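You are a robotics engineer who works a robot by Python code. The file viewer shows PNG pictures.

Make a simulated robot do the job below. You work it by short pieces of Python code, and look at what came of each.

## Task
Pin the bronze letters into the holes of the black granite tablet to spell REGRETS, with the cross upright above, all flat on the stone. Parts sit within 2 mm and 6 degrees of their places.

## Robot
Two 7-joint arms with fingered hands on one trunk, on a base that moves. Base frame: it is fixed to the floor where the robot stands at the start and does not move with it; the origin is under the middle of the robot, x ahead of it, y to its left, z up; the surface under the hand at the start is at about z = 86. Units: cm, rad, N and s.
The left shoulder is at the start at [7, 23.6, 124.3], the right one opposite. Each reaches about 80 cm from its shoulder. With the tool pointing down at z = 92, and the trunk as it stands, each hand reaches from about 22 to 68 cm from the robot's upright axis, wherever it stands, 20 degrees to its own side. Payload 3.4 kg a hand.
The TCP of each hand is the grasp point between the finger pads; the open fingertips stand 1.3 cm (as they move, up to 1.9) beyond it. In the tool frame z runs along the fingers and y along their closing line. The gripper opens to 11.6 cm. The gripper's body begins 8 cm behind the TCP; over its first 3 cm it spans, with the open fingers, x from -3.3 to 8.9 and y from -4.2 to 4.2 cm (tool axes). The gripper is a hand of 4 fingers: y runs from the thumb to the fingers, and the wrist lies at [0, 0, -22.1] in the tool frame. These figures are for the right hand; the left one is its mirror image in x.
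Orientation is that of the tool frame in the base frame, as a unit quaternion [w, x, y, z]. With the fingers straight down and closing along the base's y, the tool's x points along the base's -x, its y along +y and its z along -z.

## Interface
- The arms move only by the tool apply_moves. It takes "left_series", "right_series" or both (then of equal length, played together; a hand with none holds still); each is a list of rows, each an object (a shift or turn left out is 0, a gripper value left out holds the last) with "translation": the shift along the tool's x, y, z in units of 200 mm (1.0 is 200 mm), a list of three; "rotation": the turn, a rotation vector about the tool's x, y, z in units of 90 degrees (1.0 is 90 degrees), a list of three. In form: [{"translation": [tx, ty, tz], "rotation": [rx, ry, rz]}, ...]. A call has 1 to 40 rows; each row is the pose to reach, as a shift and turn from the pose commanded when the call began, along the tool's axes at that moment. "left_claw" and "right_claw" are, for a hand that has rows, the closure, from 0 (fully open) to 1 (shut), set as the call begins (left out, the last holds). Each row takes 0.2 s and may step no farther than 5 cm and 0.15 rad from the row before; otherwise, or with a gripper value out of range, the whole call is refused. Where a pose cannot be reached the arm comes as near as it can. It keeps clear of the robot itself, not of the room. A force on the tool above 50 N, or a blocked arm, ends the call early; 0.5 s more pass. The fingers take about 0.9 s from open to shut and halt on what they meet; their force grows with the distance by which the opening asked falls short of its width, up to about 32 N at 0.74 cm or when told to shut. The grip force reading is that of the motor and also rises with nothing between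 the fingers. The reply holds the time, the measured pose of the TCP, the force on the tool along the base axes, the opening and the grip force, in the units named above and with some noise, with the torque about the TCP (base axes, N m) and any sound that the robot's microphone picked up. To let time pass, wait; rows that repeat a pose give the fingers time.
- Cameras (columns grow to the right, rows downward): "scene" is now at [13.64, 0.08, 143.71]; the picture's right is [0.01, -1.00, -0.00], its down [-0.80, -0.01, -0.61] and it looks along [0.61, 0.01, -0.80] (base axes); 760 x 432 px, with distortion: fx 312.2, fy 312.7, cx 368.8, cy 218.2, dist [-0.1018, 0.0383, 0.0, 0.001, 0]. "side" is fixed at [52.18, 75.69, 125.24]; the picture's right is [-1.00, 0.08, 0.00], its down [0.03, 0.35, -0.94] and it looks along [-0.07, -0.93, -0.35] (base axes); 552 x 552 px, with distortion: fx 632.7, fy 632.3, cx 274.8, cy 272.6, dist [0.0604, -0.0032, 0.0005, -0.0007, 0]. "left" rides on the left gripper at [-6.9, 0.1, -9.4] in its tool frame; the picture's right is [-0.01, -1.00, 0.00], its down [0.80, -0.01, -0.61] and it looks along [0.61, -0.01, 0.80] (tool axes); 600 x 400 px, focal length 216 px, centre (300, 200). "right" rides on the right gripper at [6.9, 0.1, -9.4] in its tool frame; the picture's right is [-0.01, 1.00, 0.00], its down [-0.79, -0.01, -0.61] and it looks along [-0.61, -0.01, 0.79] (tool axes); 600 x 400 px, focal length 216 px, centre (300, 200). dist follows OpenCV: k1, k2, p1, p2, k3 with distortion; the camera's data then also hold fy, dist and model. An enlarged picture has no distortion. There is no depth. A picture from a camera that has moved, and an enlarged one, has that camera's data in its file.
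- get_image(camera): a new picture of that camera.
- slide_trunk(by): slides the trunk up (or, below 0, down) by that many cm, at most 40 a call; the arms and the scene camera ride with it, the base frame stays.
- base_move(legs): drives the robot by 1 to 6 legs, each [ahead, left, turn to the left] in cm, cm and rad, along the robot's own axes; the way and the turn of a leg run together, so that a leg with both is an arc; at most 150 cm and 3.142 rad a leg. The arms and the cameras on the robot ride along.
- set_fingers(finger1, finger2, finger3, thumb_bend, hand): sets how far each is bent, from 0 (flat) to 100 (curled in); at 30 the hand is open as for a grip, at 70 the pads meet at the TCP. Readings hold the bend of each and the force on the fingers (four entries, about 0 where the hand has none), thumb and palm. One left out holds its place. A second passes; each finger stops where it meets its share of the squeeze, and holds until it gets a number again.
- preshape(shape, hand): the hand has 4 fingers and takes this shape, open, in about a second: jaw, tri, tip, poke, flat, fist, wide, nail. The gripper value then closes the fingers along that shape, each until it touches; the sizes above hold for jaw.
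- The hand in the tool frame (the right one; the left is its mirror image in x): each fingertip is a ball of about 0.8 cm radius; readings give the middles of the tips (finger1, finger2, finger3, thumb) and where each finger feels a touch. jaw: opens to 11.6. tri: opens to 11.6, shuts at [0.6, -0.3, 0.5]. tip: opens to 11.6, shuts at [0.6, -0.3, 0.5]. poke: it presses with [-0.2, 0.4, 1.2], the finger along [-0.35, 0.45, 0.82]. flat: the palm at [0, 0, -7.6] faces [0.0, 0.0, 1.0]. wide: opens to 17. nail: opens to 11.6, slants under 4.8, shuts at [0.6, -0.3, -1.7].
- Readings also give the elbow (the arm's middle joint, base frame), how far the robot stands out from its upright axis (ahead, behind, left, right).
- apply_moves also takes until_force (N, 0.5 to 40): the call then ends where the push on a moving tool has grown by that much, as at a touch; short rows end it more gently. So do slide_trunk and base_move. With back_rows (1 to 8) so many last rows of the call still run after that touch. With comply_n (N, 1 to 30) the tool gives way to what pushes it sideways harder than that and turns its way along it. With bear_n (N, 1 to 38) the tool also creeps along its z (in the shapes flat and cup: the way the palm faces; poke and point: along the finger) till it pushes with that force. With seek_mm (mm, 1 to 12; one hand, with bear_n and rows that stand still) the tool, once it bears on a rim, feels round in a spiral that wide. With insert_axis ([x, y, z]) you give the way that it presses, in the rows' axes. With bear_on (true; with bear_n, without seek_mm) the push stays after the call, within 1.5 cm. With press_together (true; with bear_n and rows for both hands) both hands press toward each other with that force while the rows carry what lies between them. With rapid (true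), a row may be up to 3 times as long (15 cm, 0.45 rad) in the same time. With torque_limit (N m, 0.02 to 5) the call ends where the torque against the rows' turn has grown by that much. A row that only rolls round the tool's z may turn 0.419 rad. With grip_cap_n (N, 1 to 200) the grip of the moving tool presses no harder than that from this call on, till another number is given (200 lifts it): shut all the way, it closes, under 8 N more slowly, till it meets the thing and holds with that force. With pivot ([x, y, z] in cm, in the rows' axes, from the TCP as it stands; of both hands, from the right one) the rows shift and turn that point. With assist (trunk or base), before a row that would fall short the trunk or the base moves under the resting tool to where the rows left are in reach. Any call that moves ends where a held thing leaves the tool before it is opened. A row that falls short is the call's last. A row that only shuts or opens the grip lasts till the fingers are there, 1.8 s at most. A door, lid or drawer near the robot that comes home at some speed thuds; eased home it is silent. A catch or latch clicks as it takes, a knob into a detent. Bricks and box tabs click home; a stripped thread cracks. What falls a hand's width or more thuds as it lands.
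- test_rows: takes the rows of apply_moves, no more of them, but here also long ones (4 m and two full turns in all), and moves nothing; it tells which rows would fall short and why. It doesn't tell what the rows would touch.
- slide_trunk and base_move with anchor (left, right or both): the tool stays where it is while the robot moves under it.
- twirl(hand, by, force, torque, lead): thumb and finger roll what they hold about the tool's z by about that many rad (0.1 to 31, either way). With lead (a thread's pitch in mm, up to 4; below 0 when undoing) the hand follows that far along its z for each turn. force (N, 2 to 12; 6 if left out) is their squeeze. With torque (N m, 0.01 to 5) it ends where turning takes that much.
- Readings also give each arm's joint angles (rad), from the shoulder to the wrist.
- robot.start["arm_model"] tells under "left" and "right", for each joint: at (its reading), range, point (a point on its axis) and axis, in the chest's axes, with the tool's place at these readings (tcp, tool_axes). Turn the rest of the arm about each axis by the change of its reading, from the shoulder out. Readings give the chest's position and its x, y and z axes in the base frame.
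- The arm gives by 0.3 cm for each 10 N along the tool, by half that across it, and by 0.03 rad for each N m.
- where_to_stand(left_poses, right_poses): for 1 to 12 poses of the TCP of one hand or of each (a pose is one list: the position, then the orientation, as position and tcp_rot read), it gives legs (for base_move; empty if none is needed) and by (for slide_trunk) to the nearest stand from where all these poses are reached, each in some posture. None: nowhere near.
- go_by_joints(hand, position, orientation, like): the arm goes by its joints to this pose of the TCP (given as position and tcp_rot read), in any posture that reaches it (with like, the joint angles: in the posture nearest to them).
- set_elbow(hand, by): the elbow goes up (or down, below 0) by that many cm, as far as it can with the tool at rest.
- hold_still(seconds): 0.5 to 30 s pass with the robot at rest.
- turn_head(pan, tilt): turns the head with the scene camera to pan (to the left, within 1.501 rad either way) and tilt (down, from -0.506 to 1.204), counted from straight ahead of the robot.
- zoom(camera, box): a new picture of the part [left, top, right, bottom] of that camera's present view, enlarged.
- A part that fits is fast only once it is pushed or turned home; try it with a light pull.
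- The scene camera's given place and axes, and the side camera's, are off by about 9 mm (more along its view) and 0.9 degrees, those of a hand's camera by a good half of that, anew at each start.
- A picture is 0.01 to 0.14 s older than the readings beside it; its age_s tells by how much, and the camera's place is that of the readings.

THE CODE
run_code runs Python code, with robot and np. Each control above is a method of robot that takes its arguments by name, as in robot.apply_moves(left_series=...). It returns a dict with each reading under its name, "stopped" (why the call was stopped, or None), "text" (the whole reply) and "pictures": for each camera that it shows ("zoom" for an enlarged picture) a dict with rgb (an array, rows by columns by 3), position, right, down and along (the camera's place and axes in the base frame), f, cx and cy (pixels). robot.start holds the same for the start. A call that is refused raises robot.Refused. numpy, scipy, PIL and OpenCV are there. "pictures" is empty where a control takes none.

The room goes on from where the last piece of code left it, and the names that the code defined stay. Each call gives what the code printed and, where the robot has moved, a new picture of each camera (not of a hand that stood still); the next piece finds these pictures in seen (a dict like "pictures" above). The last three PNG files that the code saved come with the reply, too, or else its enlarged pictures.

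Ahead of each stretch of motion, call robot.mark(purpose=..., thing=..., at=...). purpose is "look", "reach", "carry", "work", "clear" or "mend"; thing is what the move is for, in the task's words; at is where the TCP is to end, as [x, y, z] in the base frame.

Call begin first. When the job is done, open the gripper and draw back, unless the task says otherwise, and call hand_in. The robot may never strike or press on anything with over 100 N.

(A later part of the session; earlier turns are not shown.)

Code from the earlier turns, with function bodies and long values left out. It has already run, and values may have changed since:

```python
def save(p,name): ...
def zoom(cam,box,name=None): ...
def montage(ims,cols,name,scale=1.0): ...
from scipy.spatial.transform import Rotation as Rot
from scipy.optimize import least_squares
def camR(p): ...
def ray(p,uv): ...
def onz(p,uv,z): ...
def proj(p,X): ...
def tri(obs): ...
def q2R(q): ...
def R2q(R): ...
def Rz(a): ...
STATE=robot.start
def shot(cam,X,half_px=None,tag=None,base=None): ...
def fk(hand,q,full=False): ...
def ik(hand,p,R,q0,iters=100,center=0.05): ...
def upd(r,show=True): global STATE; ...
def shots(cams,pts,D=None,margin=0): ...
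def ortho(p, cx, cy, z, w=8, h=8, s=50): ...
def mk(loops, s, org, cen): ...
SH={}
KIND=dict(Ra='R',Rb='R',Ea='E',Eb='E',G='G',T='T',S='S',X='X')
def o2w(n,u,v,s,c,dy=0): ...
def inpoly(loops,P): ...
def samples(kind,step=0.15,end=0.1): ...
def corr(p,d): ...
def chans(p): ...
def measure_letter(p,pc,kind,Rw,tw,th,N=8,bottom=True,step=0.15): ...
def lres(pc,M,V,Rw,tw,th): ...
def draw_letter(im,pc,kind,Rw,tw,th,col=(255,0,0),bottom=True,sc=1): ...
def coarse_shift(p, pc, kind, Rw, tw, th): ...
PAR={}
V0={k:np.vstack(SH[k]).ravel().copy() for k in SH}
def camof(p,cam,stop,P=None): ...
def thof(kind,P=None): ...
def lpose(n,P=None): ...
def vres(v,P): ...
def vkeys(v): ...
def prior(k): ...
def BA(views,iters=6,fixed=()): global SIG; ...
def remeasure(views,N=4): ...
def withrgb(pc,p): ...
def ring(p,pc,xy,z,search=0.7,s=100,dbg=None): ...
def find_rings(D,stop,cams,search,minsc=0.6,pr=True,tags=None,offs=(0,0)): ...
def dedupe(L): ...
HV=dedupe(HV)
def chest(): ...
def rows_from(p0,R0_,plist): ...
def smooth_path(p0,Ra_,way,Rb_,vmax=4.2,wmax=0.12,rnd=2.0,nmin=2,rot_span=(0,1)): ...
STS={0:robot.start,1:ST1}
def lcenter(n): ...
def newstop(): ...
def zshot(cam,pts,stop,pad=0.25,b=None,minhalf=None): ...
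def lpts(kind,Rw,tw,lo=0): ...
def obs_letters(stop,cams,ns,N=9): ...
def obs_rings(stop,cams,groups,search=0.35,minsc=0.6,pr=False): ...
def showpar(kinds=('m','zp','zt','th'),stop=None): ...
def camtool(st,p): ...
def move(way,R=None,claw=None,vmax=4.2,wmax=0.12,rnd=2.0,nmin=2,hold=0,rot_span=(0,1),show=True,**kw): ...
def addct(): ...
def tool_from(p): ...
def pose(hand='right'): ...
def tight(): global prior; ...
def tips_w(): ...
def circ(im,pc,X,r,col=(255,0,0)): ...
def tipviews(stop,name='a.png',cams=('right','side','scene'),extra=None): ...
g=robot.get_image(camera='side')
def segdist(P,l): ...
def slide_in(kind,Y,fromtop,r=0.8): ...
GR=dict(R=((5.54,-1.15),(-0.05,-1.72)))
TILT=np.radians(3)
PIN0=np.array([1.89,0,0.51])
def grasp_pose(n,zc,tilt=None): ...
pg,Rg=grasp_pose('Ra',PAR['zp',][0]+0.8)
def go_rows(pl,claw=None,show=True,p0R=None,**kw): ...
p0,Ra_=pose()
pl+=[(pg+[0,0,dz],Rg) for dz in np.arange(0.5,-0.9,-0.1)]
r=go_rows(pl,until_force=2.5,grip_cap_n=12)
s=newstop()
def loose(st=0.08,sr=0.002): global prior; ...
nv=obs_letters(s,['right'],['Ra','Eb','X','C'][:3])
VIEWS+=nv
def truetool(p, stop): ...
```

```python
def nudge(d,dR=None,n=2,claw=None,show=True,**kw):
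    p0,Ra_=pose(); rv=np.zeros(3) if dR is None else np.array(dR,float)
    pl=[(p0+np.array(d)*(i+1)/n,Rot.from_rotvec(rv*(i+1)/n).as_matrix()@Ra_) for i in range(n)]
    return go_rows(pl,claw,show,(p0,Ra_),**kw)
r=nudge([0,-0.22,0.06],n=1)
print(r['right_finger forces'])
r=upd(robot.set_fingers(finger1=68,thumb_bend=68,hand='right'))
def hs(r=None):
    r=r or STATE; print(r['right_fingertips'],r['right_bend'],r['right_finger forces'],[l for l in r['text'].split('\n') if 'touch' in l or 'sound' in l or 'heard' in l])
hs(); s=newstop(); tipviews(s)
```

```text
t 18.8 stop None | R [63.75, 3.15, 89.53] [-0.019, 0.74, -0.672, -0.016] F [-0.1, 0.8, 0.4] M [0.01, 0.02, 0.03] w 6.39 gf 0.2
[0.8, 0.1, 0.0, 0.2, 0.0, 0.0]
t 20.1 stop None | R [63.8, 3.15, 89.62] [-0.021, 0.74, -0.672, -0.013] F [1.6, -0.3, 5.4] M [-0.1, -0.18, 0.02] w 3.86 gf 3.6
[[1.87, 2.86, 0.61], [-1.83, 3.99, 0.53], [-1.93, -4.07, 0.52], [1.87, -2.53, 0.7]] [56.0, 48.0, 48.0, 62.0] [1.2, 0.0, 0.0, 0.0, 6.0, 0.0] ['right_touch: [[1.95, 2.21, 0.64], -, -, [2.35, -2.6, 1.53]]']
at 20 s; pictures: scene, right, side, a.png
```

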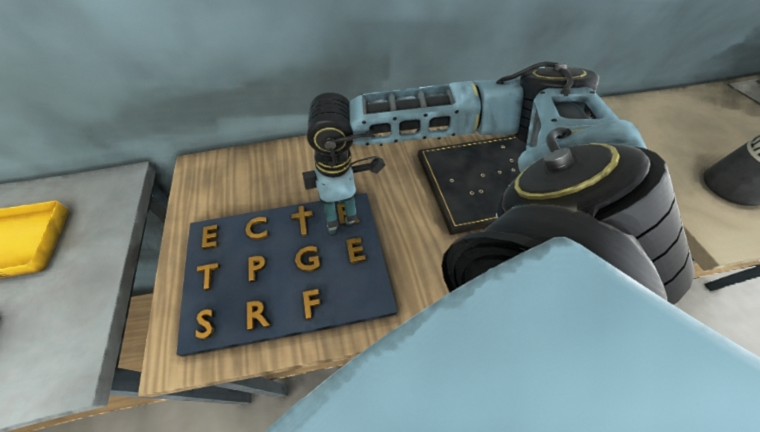

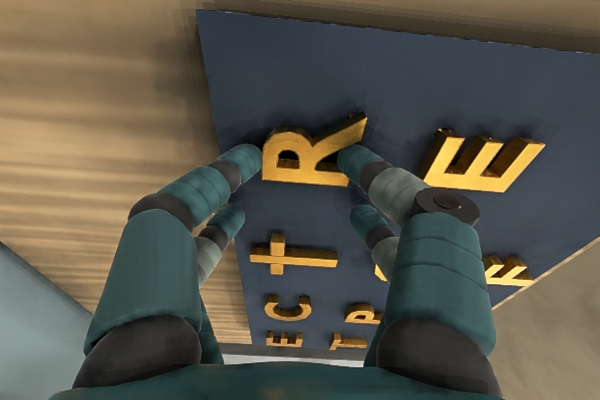

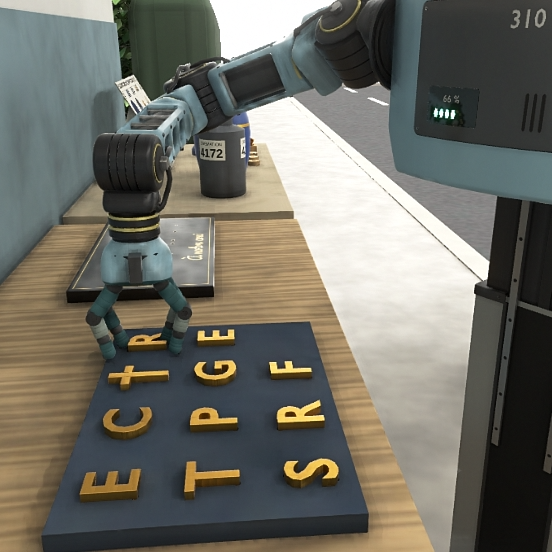

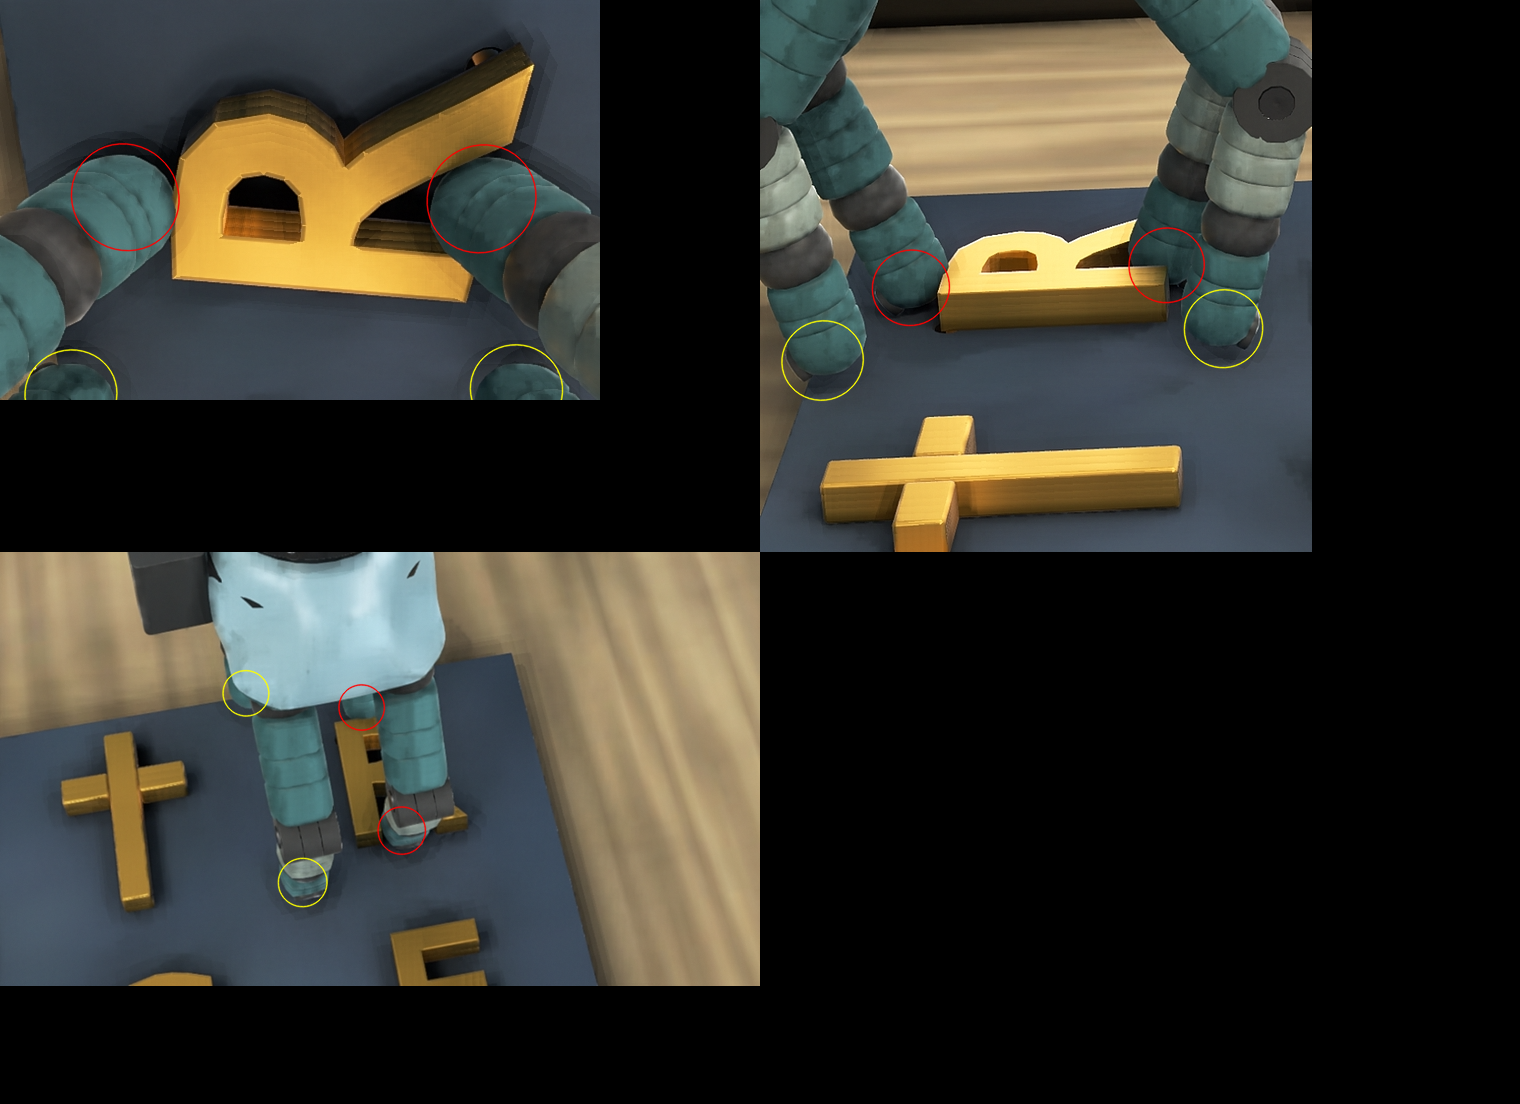

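```python
r=nudge([0,0,0.2],n=2); hs()
```

```text
t 20.7 stop None | R [63.77, 3.04, 89.73] [-0.021, 0.741, -0.671, -0.016] F [1.2, 0.4, 3.4] M [-0.01, -0.11, 0.04] w 3.76 gf 2.8
[[1.89, 2.68, 0.73], [-1.83, 3.99, 0.53], [-1.93, -4.07, 0.52], [1.9, -2.45, 0.86]] [56.0, 48.0, 48.0, 62.0] [2.1, 0.1, 0.1, 0.1, 4.3, 0.0] ['right_touch: [[1.96, 2.01, 0.68], -, -, [2.09, -2.44, 1.17]]']
at 21 s; pictures: scene, side
```

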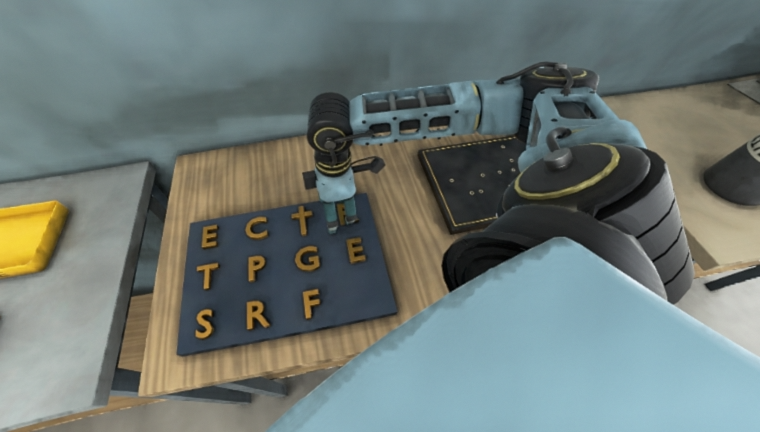

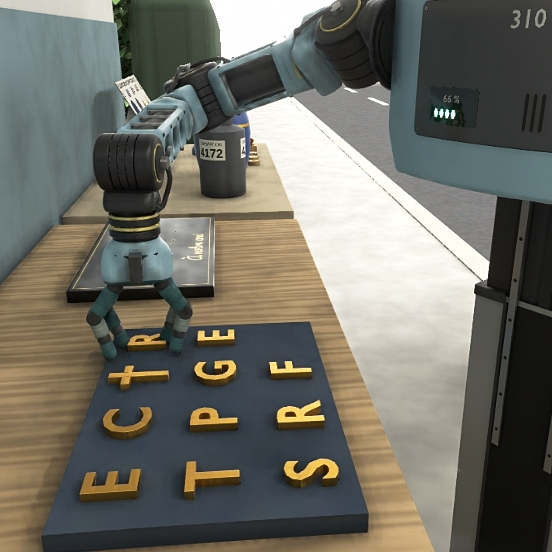

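```python
robot.mark(purpose='carry',thing='bronze letter R',at=[65.9,-23.0,92.5])
r=nudge([0,0,0.45],n=4,grip_cap_n=24); hs(); s=newstop(); tipviews(s)
```

```text
t 21.9 stop None | R [63.88, 3.17, 90.1] [-0.019, 0.741, -0.671, -0.017] F [0.4, -0.5, 1.0] M [-0.03, -0.01, -0.02] w 3.57 gf 2.3
[[1.89, 2.68, 0.73], [-1.83, 3.99, 0.53], [-1.93, -4.07, 0.52], [1.89, -2.39, 0.78]] [56.0, 48.0, 48.0, 64.0] [1.8, 0.0, 0.0, 0.1, 2.8, 0.1] ['right_touch: [[1.92, 2.2, 1.11], -, -, [1.78, -1.79, 0.84]]']
at 22 s; pictures: scene, right, side, a.png
```

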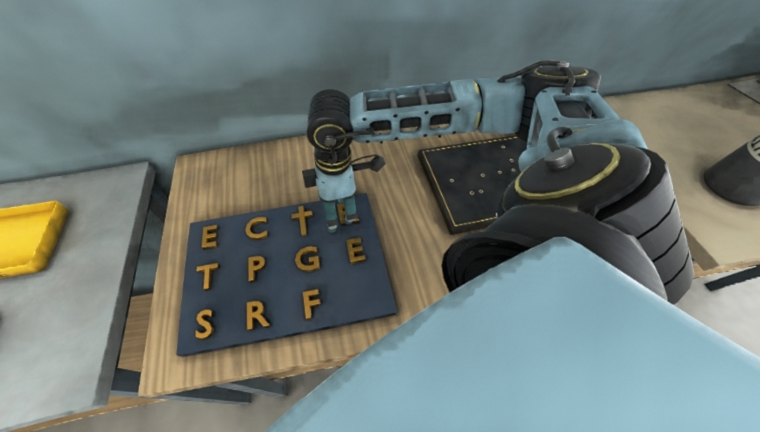

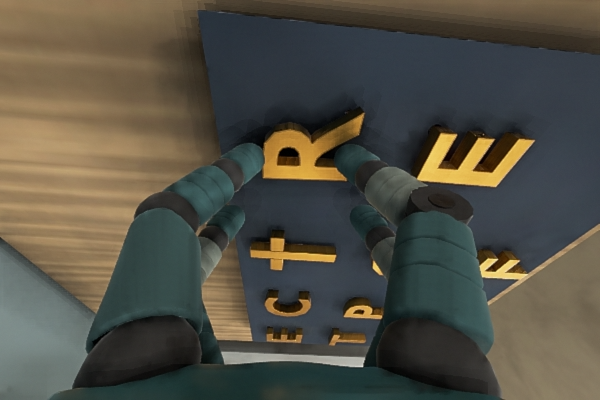

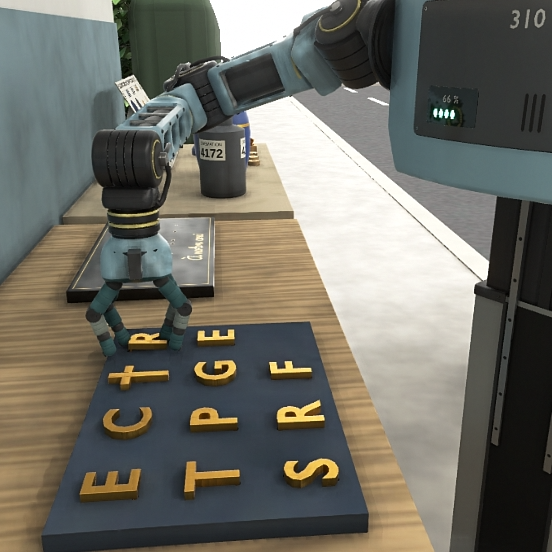

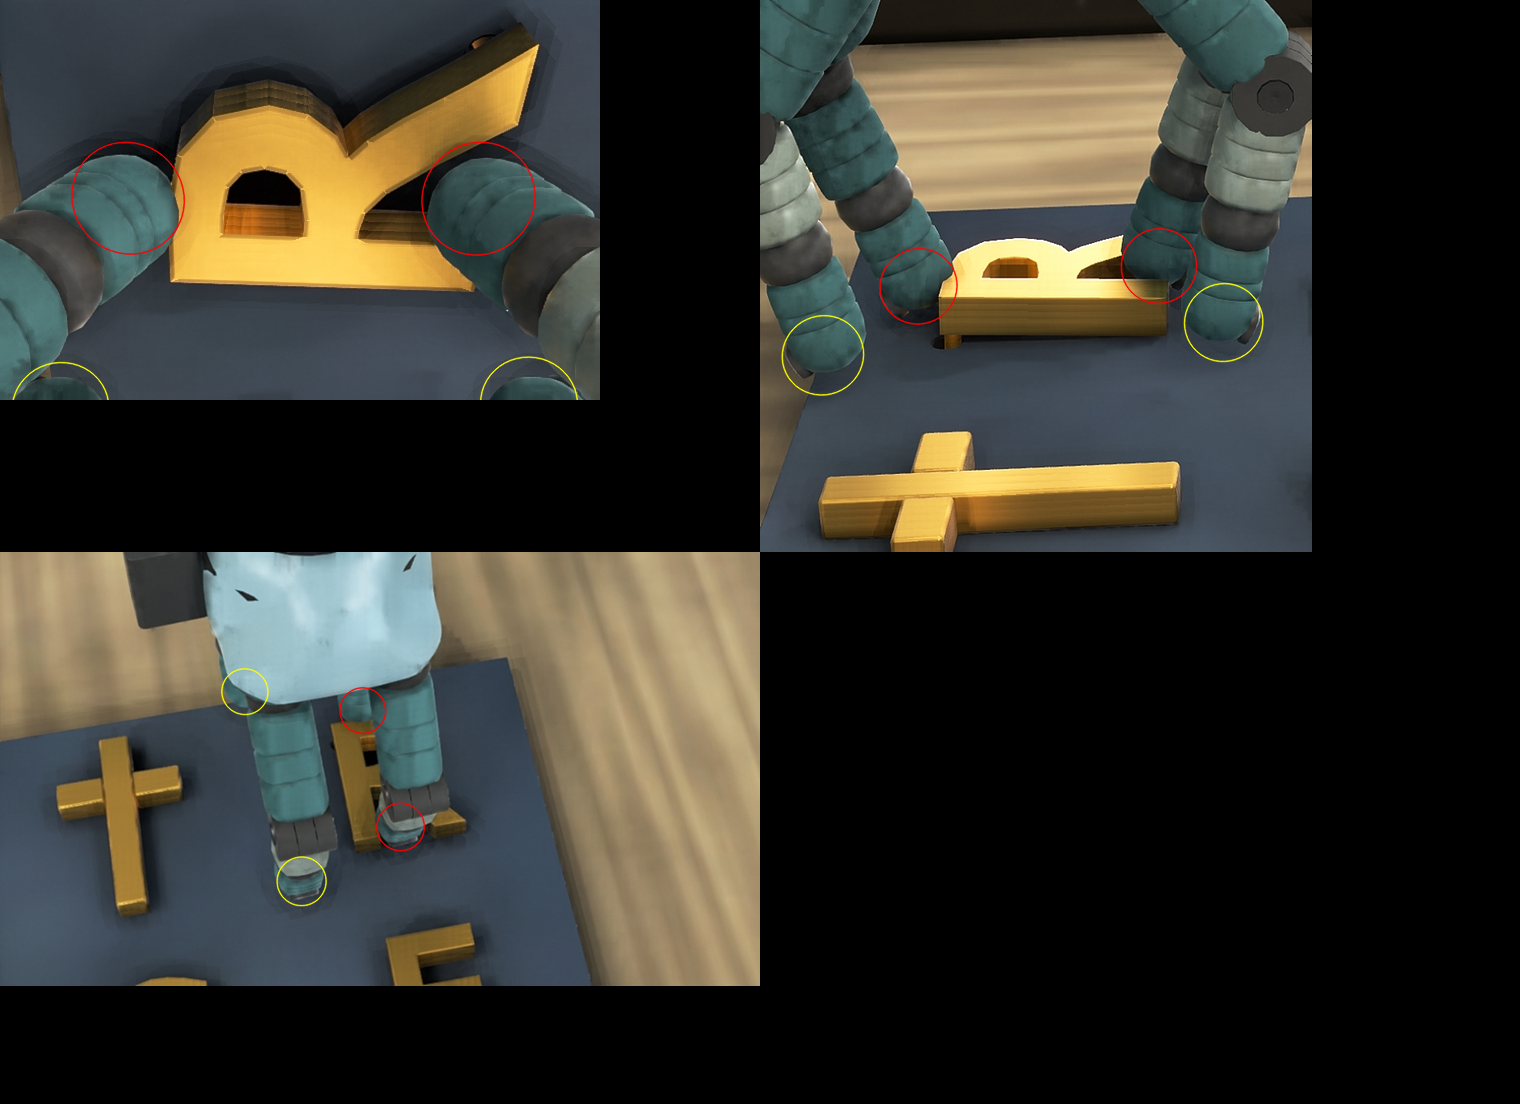

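```python
robot.mark(purpose='mend',thing='bronze letter R (weak pinch)',at=[63.8,3.1,89.5])
r=nudge([0,0,-0.9],n=9,until_force=3); hs()
still=lambda n:[dict(translation=[0,0,0],rotation=[0,0,0]) for _ in range(n)]
r=upd(robot.apply_moves(right_series=still(6),right_claw=1.0,grip_cap_n=16,bear_n=3)); hs(); print(r['text'][-300:])
s=newstop(); tipviews(s)
```

```text
t 23.7 stop stopped in row 7 (right hand): the force on the tool changed by as much as was asked; the commanded pose now lies on the row's line, as far along as the tool got | R [63.74, 3.02, 89.79] [-0.019, 0.741, -0.671, -0.017] F [0.9, 0.5, 1.8] M [-0.04, 0.0, 0.03] w 3.67 gf 3.8
[[1.89, 2.68, 0.73], [-1.83, 3.99, 0.53], [-1.93, -4.07, 0.52], [1.89, -2.39, 0.78]] [56.0, 48.0, 48.0, 64.0] [3.1, 0.0, 0.0, 0.1, 3.8, 0.0] ['right_touch: [[1.94, 2.19, 0.9], -, -, [1.84, -1.93, 0.91]]']
t 26.5 stop None | R [63.87, 3.08, 89.54] [-0.018, 0.741, -0.672, -0.014] F [3.1, 0.2, 0.2] M [0.02, -0.01, 0.05] w 1.89 gf 15.8
[[1.83, 2.82, 0.47], [-1.97, 0.58, 0.41], [-1.92, -0.67, 0.37], [1.89, -2.3, 0.52]] [56.0, 71.0, 71.0, 61.0] [4.8, 0.1, 0.1, 0.1, 8.1, 0.0] ['right_touch: [[1.76, 2.33, 0.53], -, -, [1.92, -1.77, 0.7]]']
f: [1.745, -4.363]
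trunk travel left (down, up): [-75.2, 18.8]
robot x, y, heading: [15.36, 2.81, 0.606]
stands out: [45.6, 26.3, 57.2, 55.2]
chest position: [15.57, 2.72, 124.61]
chest axes: [[0.8219, 0.5697, -0.0021], [-0.5697, 0.8219, 0.0002], [0.0018, 0.001, 1.0]]
head pan, tilt: [-0.801, 0.998]
at 26 s; pictures: scene, right, side, a.png
```

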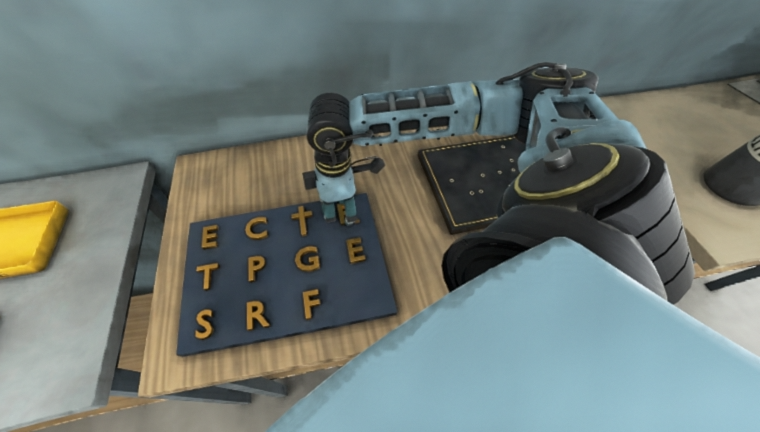

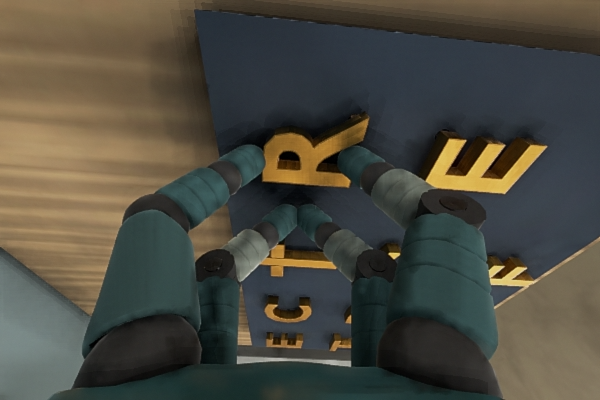

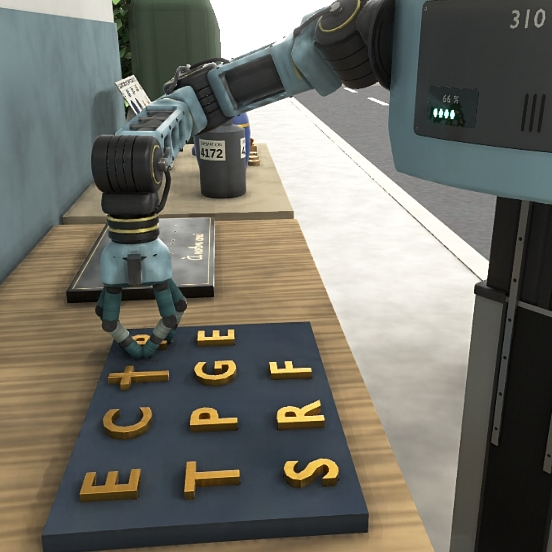

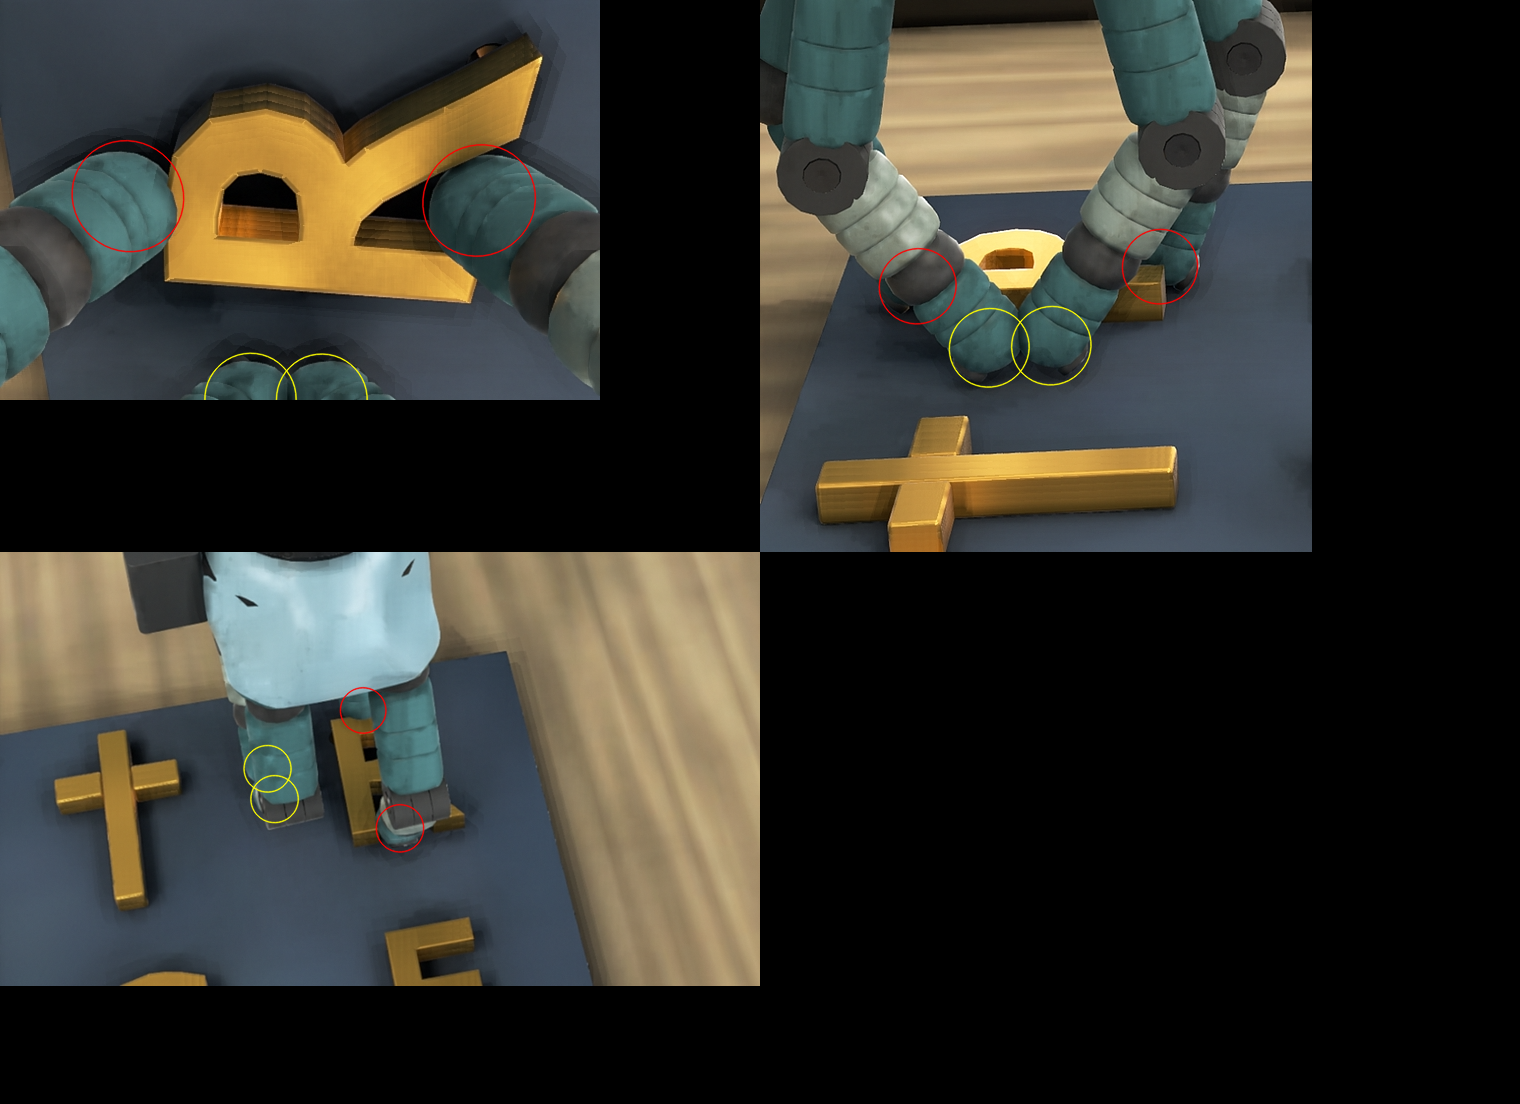

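```python
robot.mark(purpose='carry',thing='bronze letter R',at=[65.9,-23.0,92.5])
p0,Ra_=pose()
pl=[(p0+np.array([0.1,0.01,dz]),Ra_) for dz in (0.05,0.2,0.4,0.7,1.0,1.4,1.8,2.2,2.5)]
r=go_rows(pl,p0R=(p0,Ra_)); hs(); s=newstop(); tipviews(s)
```

```text
t 28.7 stop None | R [63.95, 3.05, 91.93] [-0.019, 0.741, -0.671, -0.017] F [0.1, 0.4, -0.1] M [0.03, 0.01, 0.01] w 1.74 gf 16.4
[[1.88, 2.46, 0.43], [-1.91, 0.52, 0.28], [-1.86, -0.5, 0.27], [1.9, -1.7, 0.25]] [59.0, 72.0, 72.0, 62.0] [13.4, 0.1, 0.1, 0.0, 12.6, 0.1] ['right_touch: [[2.3, 2.68, 1.36], -, -, [1.92, -1.22, 0.45]]']
at 29 s; pictures: scene, right, side, a.png
```

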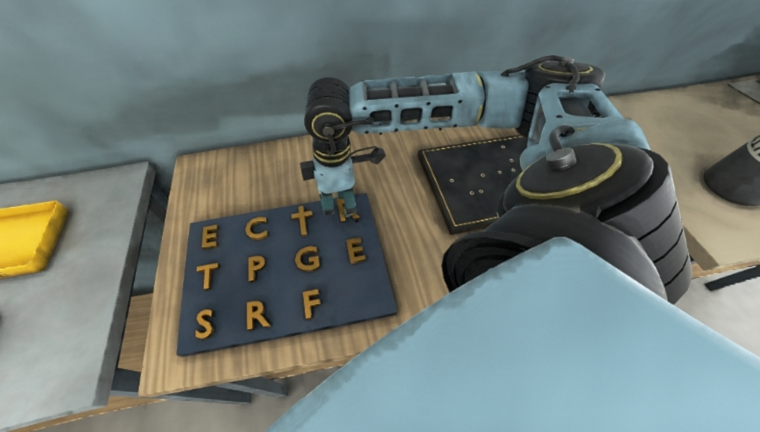

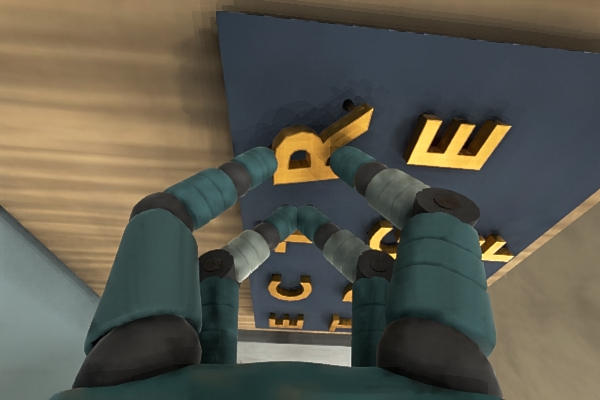

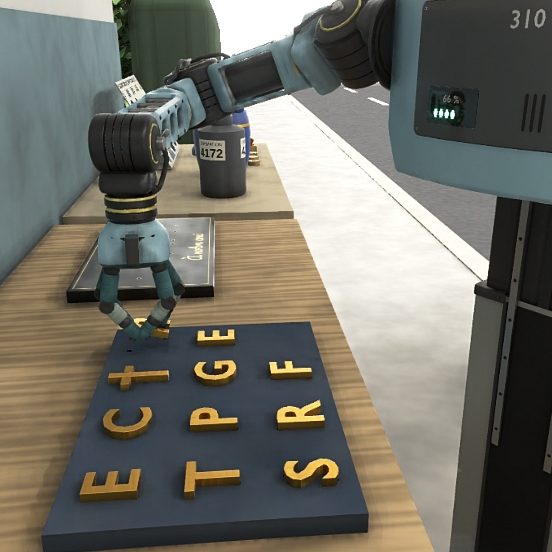

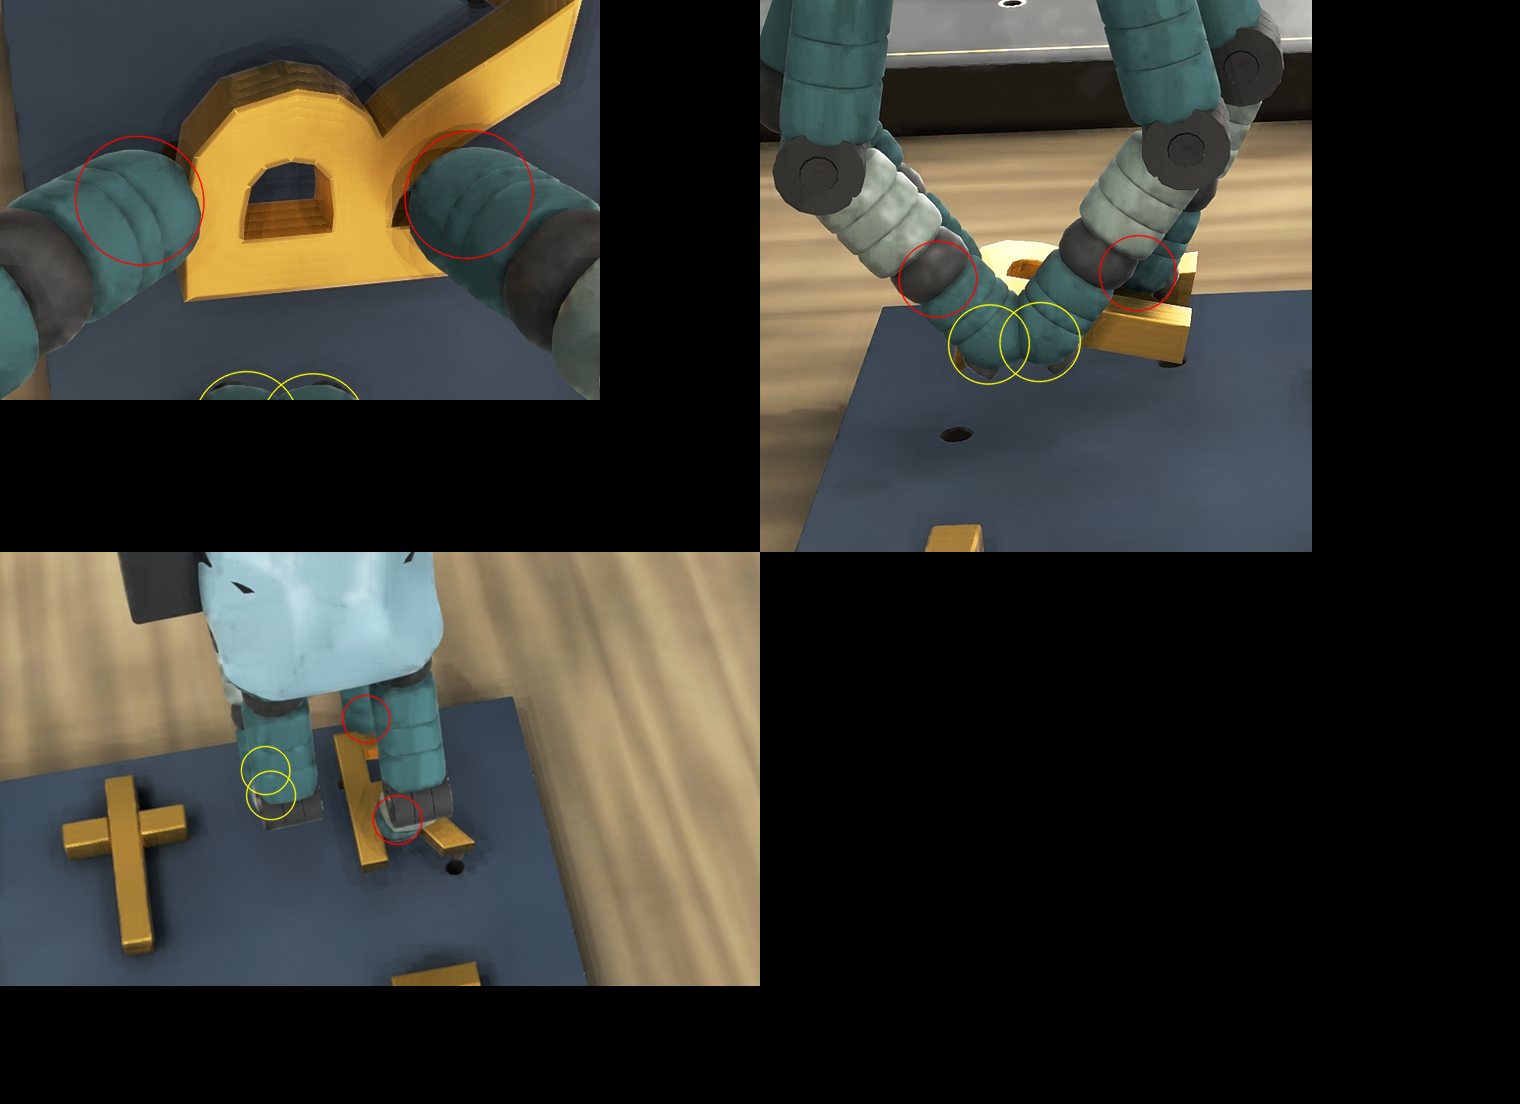

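```python
_prior=prior
def prior(k):
    if k[0]=='zp': return np.array([88.0]),np.array([0.02])
    if k[0]=='m' : return np.zeros(6),(np.r_[[.7]*3,[.012]*3] if k[1] in('scene','side') else np.r_[[.45]*3,[.007]*3])
    return _prior(k)
BA(VIEWS+HV,4); showpar(('m','zp','zt','th','L'))
nv=obs_letters(s,['right','scene','side'],['Eb','X','G']); 
def localize(stop,views):
    for cam in set(v['cam'] for v in views):
        if cam=='side': continue
        vs=[v for v in views if v['cam']==cam]; PAR.setdefault(('s',cam,stop),np.zeros(6))
        for N in (None,3):
            if N: remeasure(vs,N)
            m,sg=prior(('s',cam,stop))
            def f(x):
                PAR['s',cam,stop]=x; r=np.concatenate([vres(v,PAR) for v in vs]); 
                return np.r_[np.sign(r)*np.sqrt(np.log1p((r/0.4)**2))*0.4,x/sg]
            o=least_squares(f,PAR['s',cam,stop].copy(),x_scale=sg); PAR['s',cam,stop]=o.x
        print('loc',cam,o.x.round(4).tolist(),'rms',np.sqrt(np.mean(o.fun**2)).round(3))
localize(s,nv)
Rw,tw=lpose('Ra'); box=lpts('R',Rw,tw+[0,0,2],lo=-2.2)
HP={cam:zshot(cam,box,s,pad=0.3) for cam in('right','side','scene')}
save(HP['right'],'a.png');save(HP['side'],'b.png');save(HP['scene'],'c.png')
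```

```text
cost 0.005754790772966254 9060
('m', 'scene') [0.2755, 0.1865, 1.4705, -0.0006, 0.0033, 0.0064] [0.117 0.114 0.123 0.002 0.003 0.003]
('m', 'side') [-0.0774, 0.0923, -0.0811, 0.002, -0.0084, 0.0051] [0.172 0.048 0.141 0.    0.002 0.001]
('m', 'left') [0.4796, -0.6302, 0.1099, 0.001, 0.0003, 0.0026] [0.109 0.085 0.101 0.002 0.002 0.002]
('m', 'right') [0.1879, -0.1102, 0.1874, -0.0005, -0.0037, -0.0052] [0.075 0.066 0.071 0.001 0.002 0.002]
('L', 'Ra') [61.2217, 2.6255, 0.0032] [0.074 0.077 0.007]
('L', 'Rb') [43.545, 21.3225, 0.0019] [0.067 0.066 0.007]
('L', 'Ea') [61.0846, 30.3013, 0.0037] [0.086 0.083 0.008]
('L', 'Eb') [52.4219, 2.0697, 0.0038] [0.069 0.07  0.008]
('L', 'G') [52.3424, 12.2244, 0.0016] [0.07  0.069 0.01 ]
('L', 'T') [52.2964, 28.8332, 0.0046] [0.079 0.077 0.008]
('L', 'S') [43.433, 30.2023, 0.0035] [0.078 0.074 0.01 ]
('L', 'X') [60.1778, 10.0697, 0.0052] [0.072 0.08  0.008]
('zp',) [88.0026] [0.02]
('th',) [0.8596, 0.8008] [0.006 0.013]
('zt',) [88.015] [0.028]
right Eb [-11.   7.] 0.96 193 | skip right X [-9. 18.] 0.1982098669965976
skip right G [-8.  3.] 0.37400918600177036
scene Eb [-1. -1.] 0.97 150 | scene X [-2. -1.] 0.96 120 | scene G [-2. -1.] 0.97 167 | side Eb [-1.  1.] 0.98 96 | side X [-1. -2.] 0.98 169 | side G [-1.  0.] 0.97 189 | 
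loc right [0.0995, -0.0629, -0.0388, 0.0007, 0.0008, -0.0004] rms 0.137
loc scene [0.0045, 0.0013, 0.0107, 0.0001, 0.0004, -0.0008] rms 0.053
at 29 s; pictures: a.png, b.png, c.png
```

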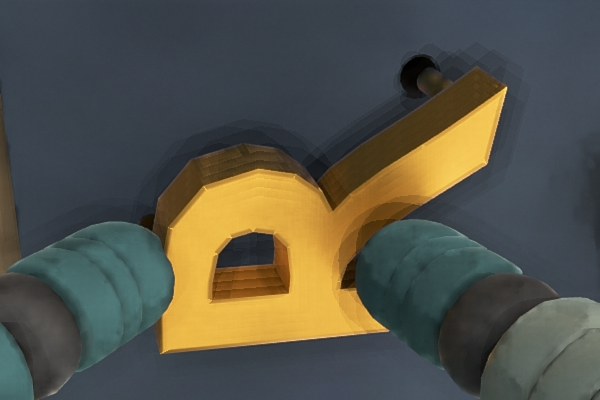

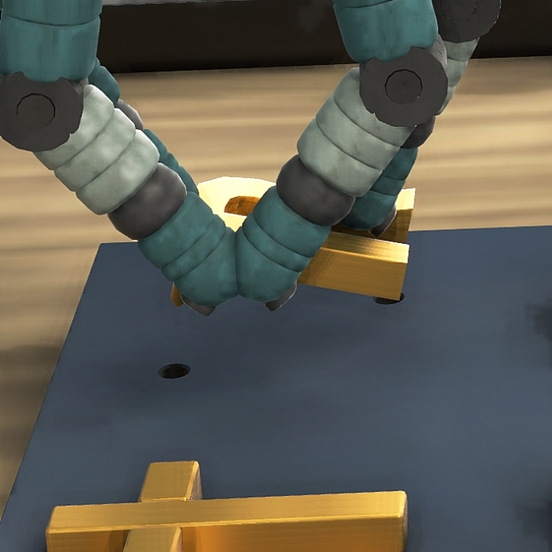

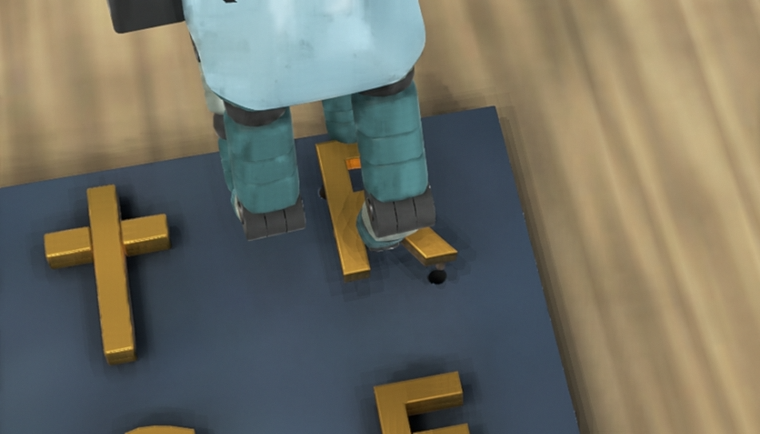

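```python
def fit_pose(kind,pics,stop,Rw,tw,Ns=(16,10,6,4,3),wts=None,sig=(0.5,0.2),fs=None):
    V=np.vstack(SH[kind]); th=thof(kind); cen=np.r_[V.mean(0),0.5]
    pcs={c:camof(p,p['cam'],stop) for c,p in pics.items()}
    wts=wts or dict(right=1,side=0.5,scene=0.5,left=0.5)
    def P(x,R,t):
        R2=Rot.from_rotvec(x[3:]).as_matrix()@R; return R2,t+R@cen-R2@cen+x[:3]
    for N in Ns:
        Ms={c:measure_letter(p,pcs[c],kind,Rw,tw,th,N=(N if p['cam']=='right' else max(3,N//2))) for c,p in pics.items()}
        def f(x):
            R,t=P(x,Rw,tw)
            return np.concatenate([lres(pcs[c],Ms[c],V,R,t,th)*np.where(Ms[c][:,3]>0,1,0.6)*wts[pics[c]['cam']] for c in pics]+[x[:3]/sig[0],x[3:]/sig[1]])
        o=least_squares(f,np.zeros(6),loss='cauchy',f_scale=max(0.7,N/5),x_scale=[.1]*3+[.03]*3); Rw,tw=P(o.x,Rw,tw)
    info={c:(len(Ms[c]),round(float(np.median(np.abs(lres(pcs[c],Ms[c],V,Rw,tw,th)))),2) if len(Ms[c]) else None) for c in pics}
    return Rw,tw,info
Rw0,tw0=lpose('Ra'); print(SH['R'][0])
l=SH['R'][0]; th=thof('R')
def near(X,Y): return l[np.argmin(np.linalg.norm(l-[X,Y],axis=1))]
cl=[('right',(4.75,0),th,(161,353)),('right',(0,-3.85),th,(507,88)),('right',(0,-2.77),th,(487,164)),('right',(2.22,-2.2),th,(331,210)),('right',(4.09,-2.65),th,(205,186)),('right',(0,-3.85),0,(476,66)),
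    ('side',(0,0),th,(407,263)),('side',(0,0),0,(404,298)),('side',(0,-0.9),th,(409,245)),('side',(0,-3.85),th,(415,188)),('scene',(4.75,0),th,(316,145)),('scene',(0,0),th,(343,274)),('scene',(0,-3.85),th,(458,252))]
def f(x):
    R=Rot.from_rotvec(x[3:]).as_matrix(); return np.concatenate([proj(camof(HP[c],c,s),R@np.r_[near(*v),z]+x[:3])[0]-uv for c,v,z,uv in cl])
o=least_squares(f,np.r_[tw0+[0,0,2],0,0,0]); print(o.x,o.fun.round(1))
Rh,thd,info=fit_pose('R',HP,s,Rot.from_rotvec(o.x[3:]).as_matrix(),o.x[:3],Ns=(6,4,3)); print(thd,Rot.from_matrix(Rh).as_rotvec(),info)
hb=[onz(camof(HP['side'],'side',s),(174,371),88.0),onz(camof(HP['right'],'right',s),(421,76),88.0),onz(camof(HP['scene'],'scene',s),(437,276),88.0)]
print('pad holes',hb,[Rw0.T@(h-tw0) for h in hb])
print('tablet spacing',np.linalg.norm(PAR['H','R1t']-PAR['H','R1b']),np.linalg.norm(PAR['H','R2t']-PAR['H','R2b']),PAR['H','R1t']-PAR['H','R1b'])
pb=zshot('right',[Rh@np.array([0.3,-3.35,z])+thd for z in(0,-1.5)],s,minhalf=50); pb2=zshot('side',[Rh@np.array([4.45,-.3,z])+thd for z in(0,-1.5)],s)
montage([draw_letter(np.array(HP[c]['rgb']).astype(np.uint8).copy(),camof(HP[c],c,s),'R',Rh,thd,th) for c in HP]+[pb['rgb']],2,'a.png')
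```

```text
[[-0.006 -0.008]
 [-0.004 -0.9  ]
 [ 1.959 -0.895]
 [ 1.908 -1.289]
 [ 1.647 -1.639]
 [ 0.981 -2.137]
 [ 0.003 -2.77 ]
 [ 0.002 -3.844]
 [ 1.087 -3.095]
 [ 2.017 -2.474]
 [ 2.231 -2.196]
 [ 2.465 -2.52 ]
 [ 2.836 -2.76 ]
 [ 3.374 -2.861]
 [ 4.104 -2.66 ]
 [ 4.581 -2.106]
 [ 4.742 -1.284]
 [ 4.739  0.006]]
[60.848  2.445 89.49   0.015 -0.233  0.043] [ 0.3  0.1 -0.3 -1.8 -0.2  0.5  2.2  0.6 -2.1 -0.4  2.1  1.   0.4 -0.7 -3.6  0.7 -0.1 -0.5 -1.   0.5 -1.7  0.8  0.8  2.  -0.4  0.6]
[60.896  2.448 89.482] [ 0.008 -0.252  0.032] {'right': (124, 0.29), 'side': (54, 1.08), 'scene': (63, 0.58)}
pad holes [array([65.706,  2.441, 88.   ]), array([61.465, -0.796, 88.   ]), array([61.487, -0.768, 88.   ])] [array([ 4.483, -0.199, -0.003]), array([ 0.233, -3.422, -0.003]), array([ 0.255, -3.395, -0.003])]
tablet spacing 5.279174465974588 5.28477833390433 [4.205 3.191]
at 29 s; pictures: a.png
```

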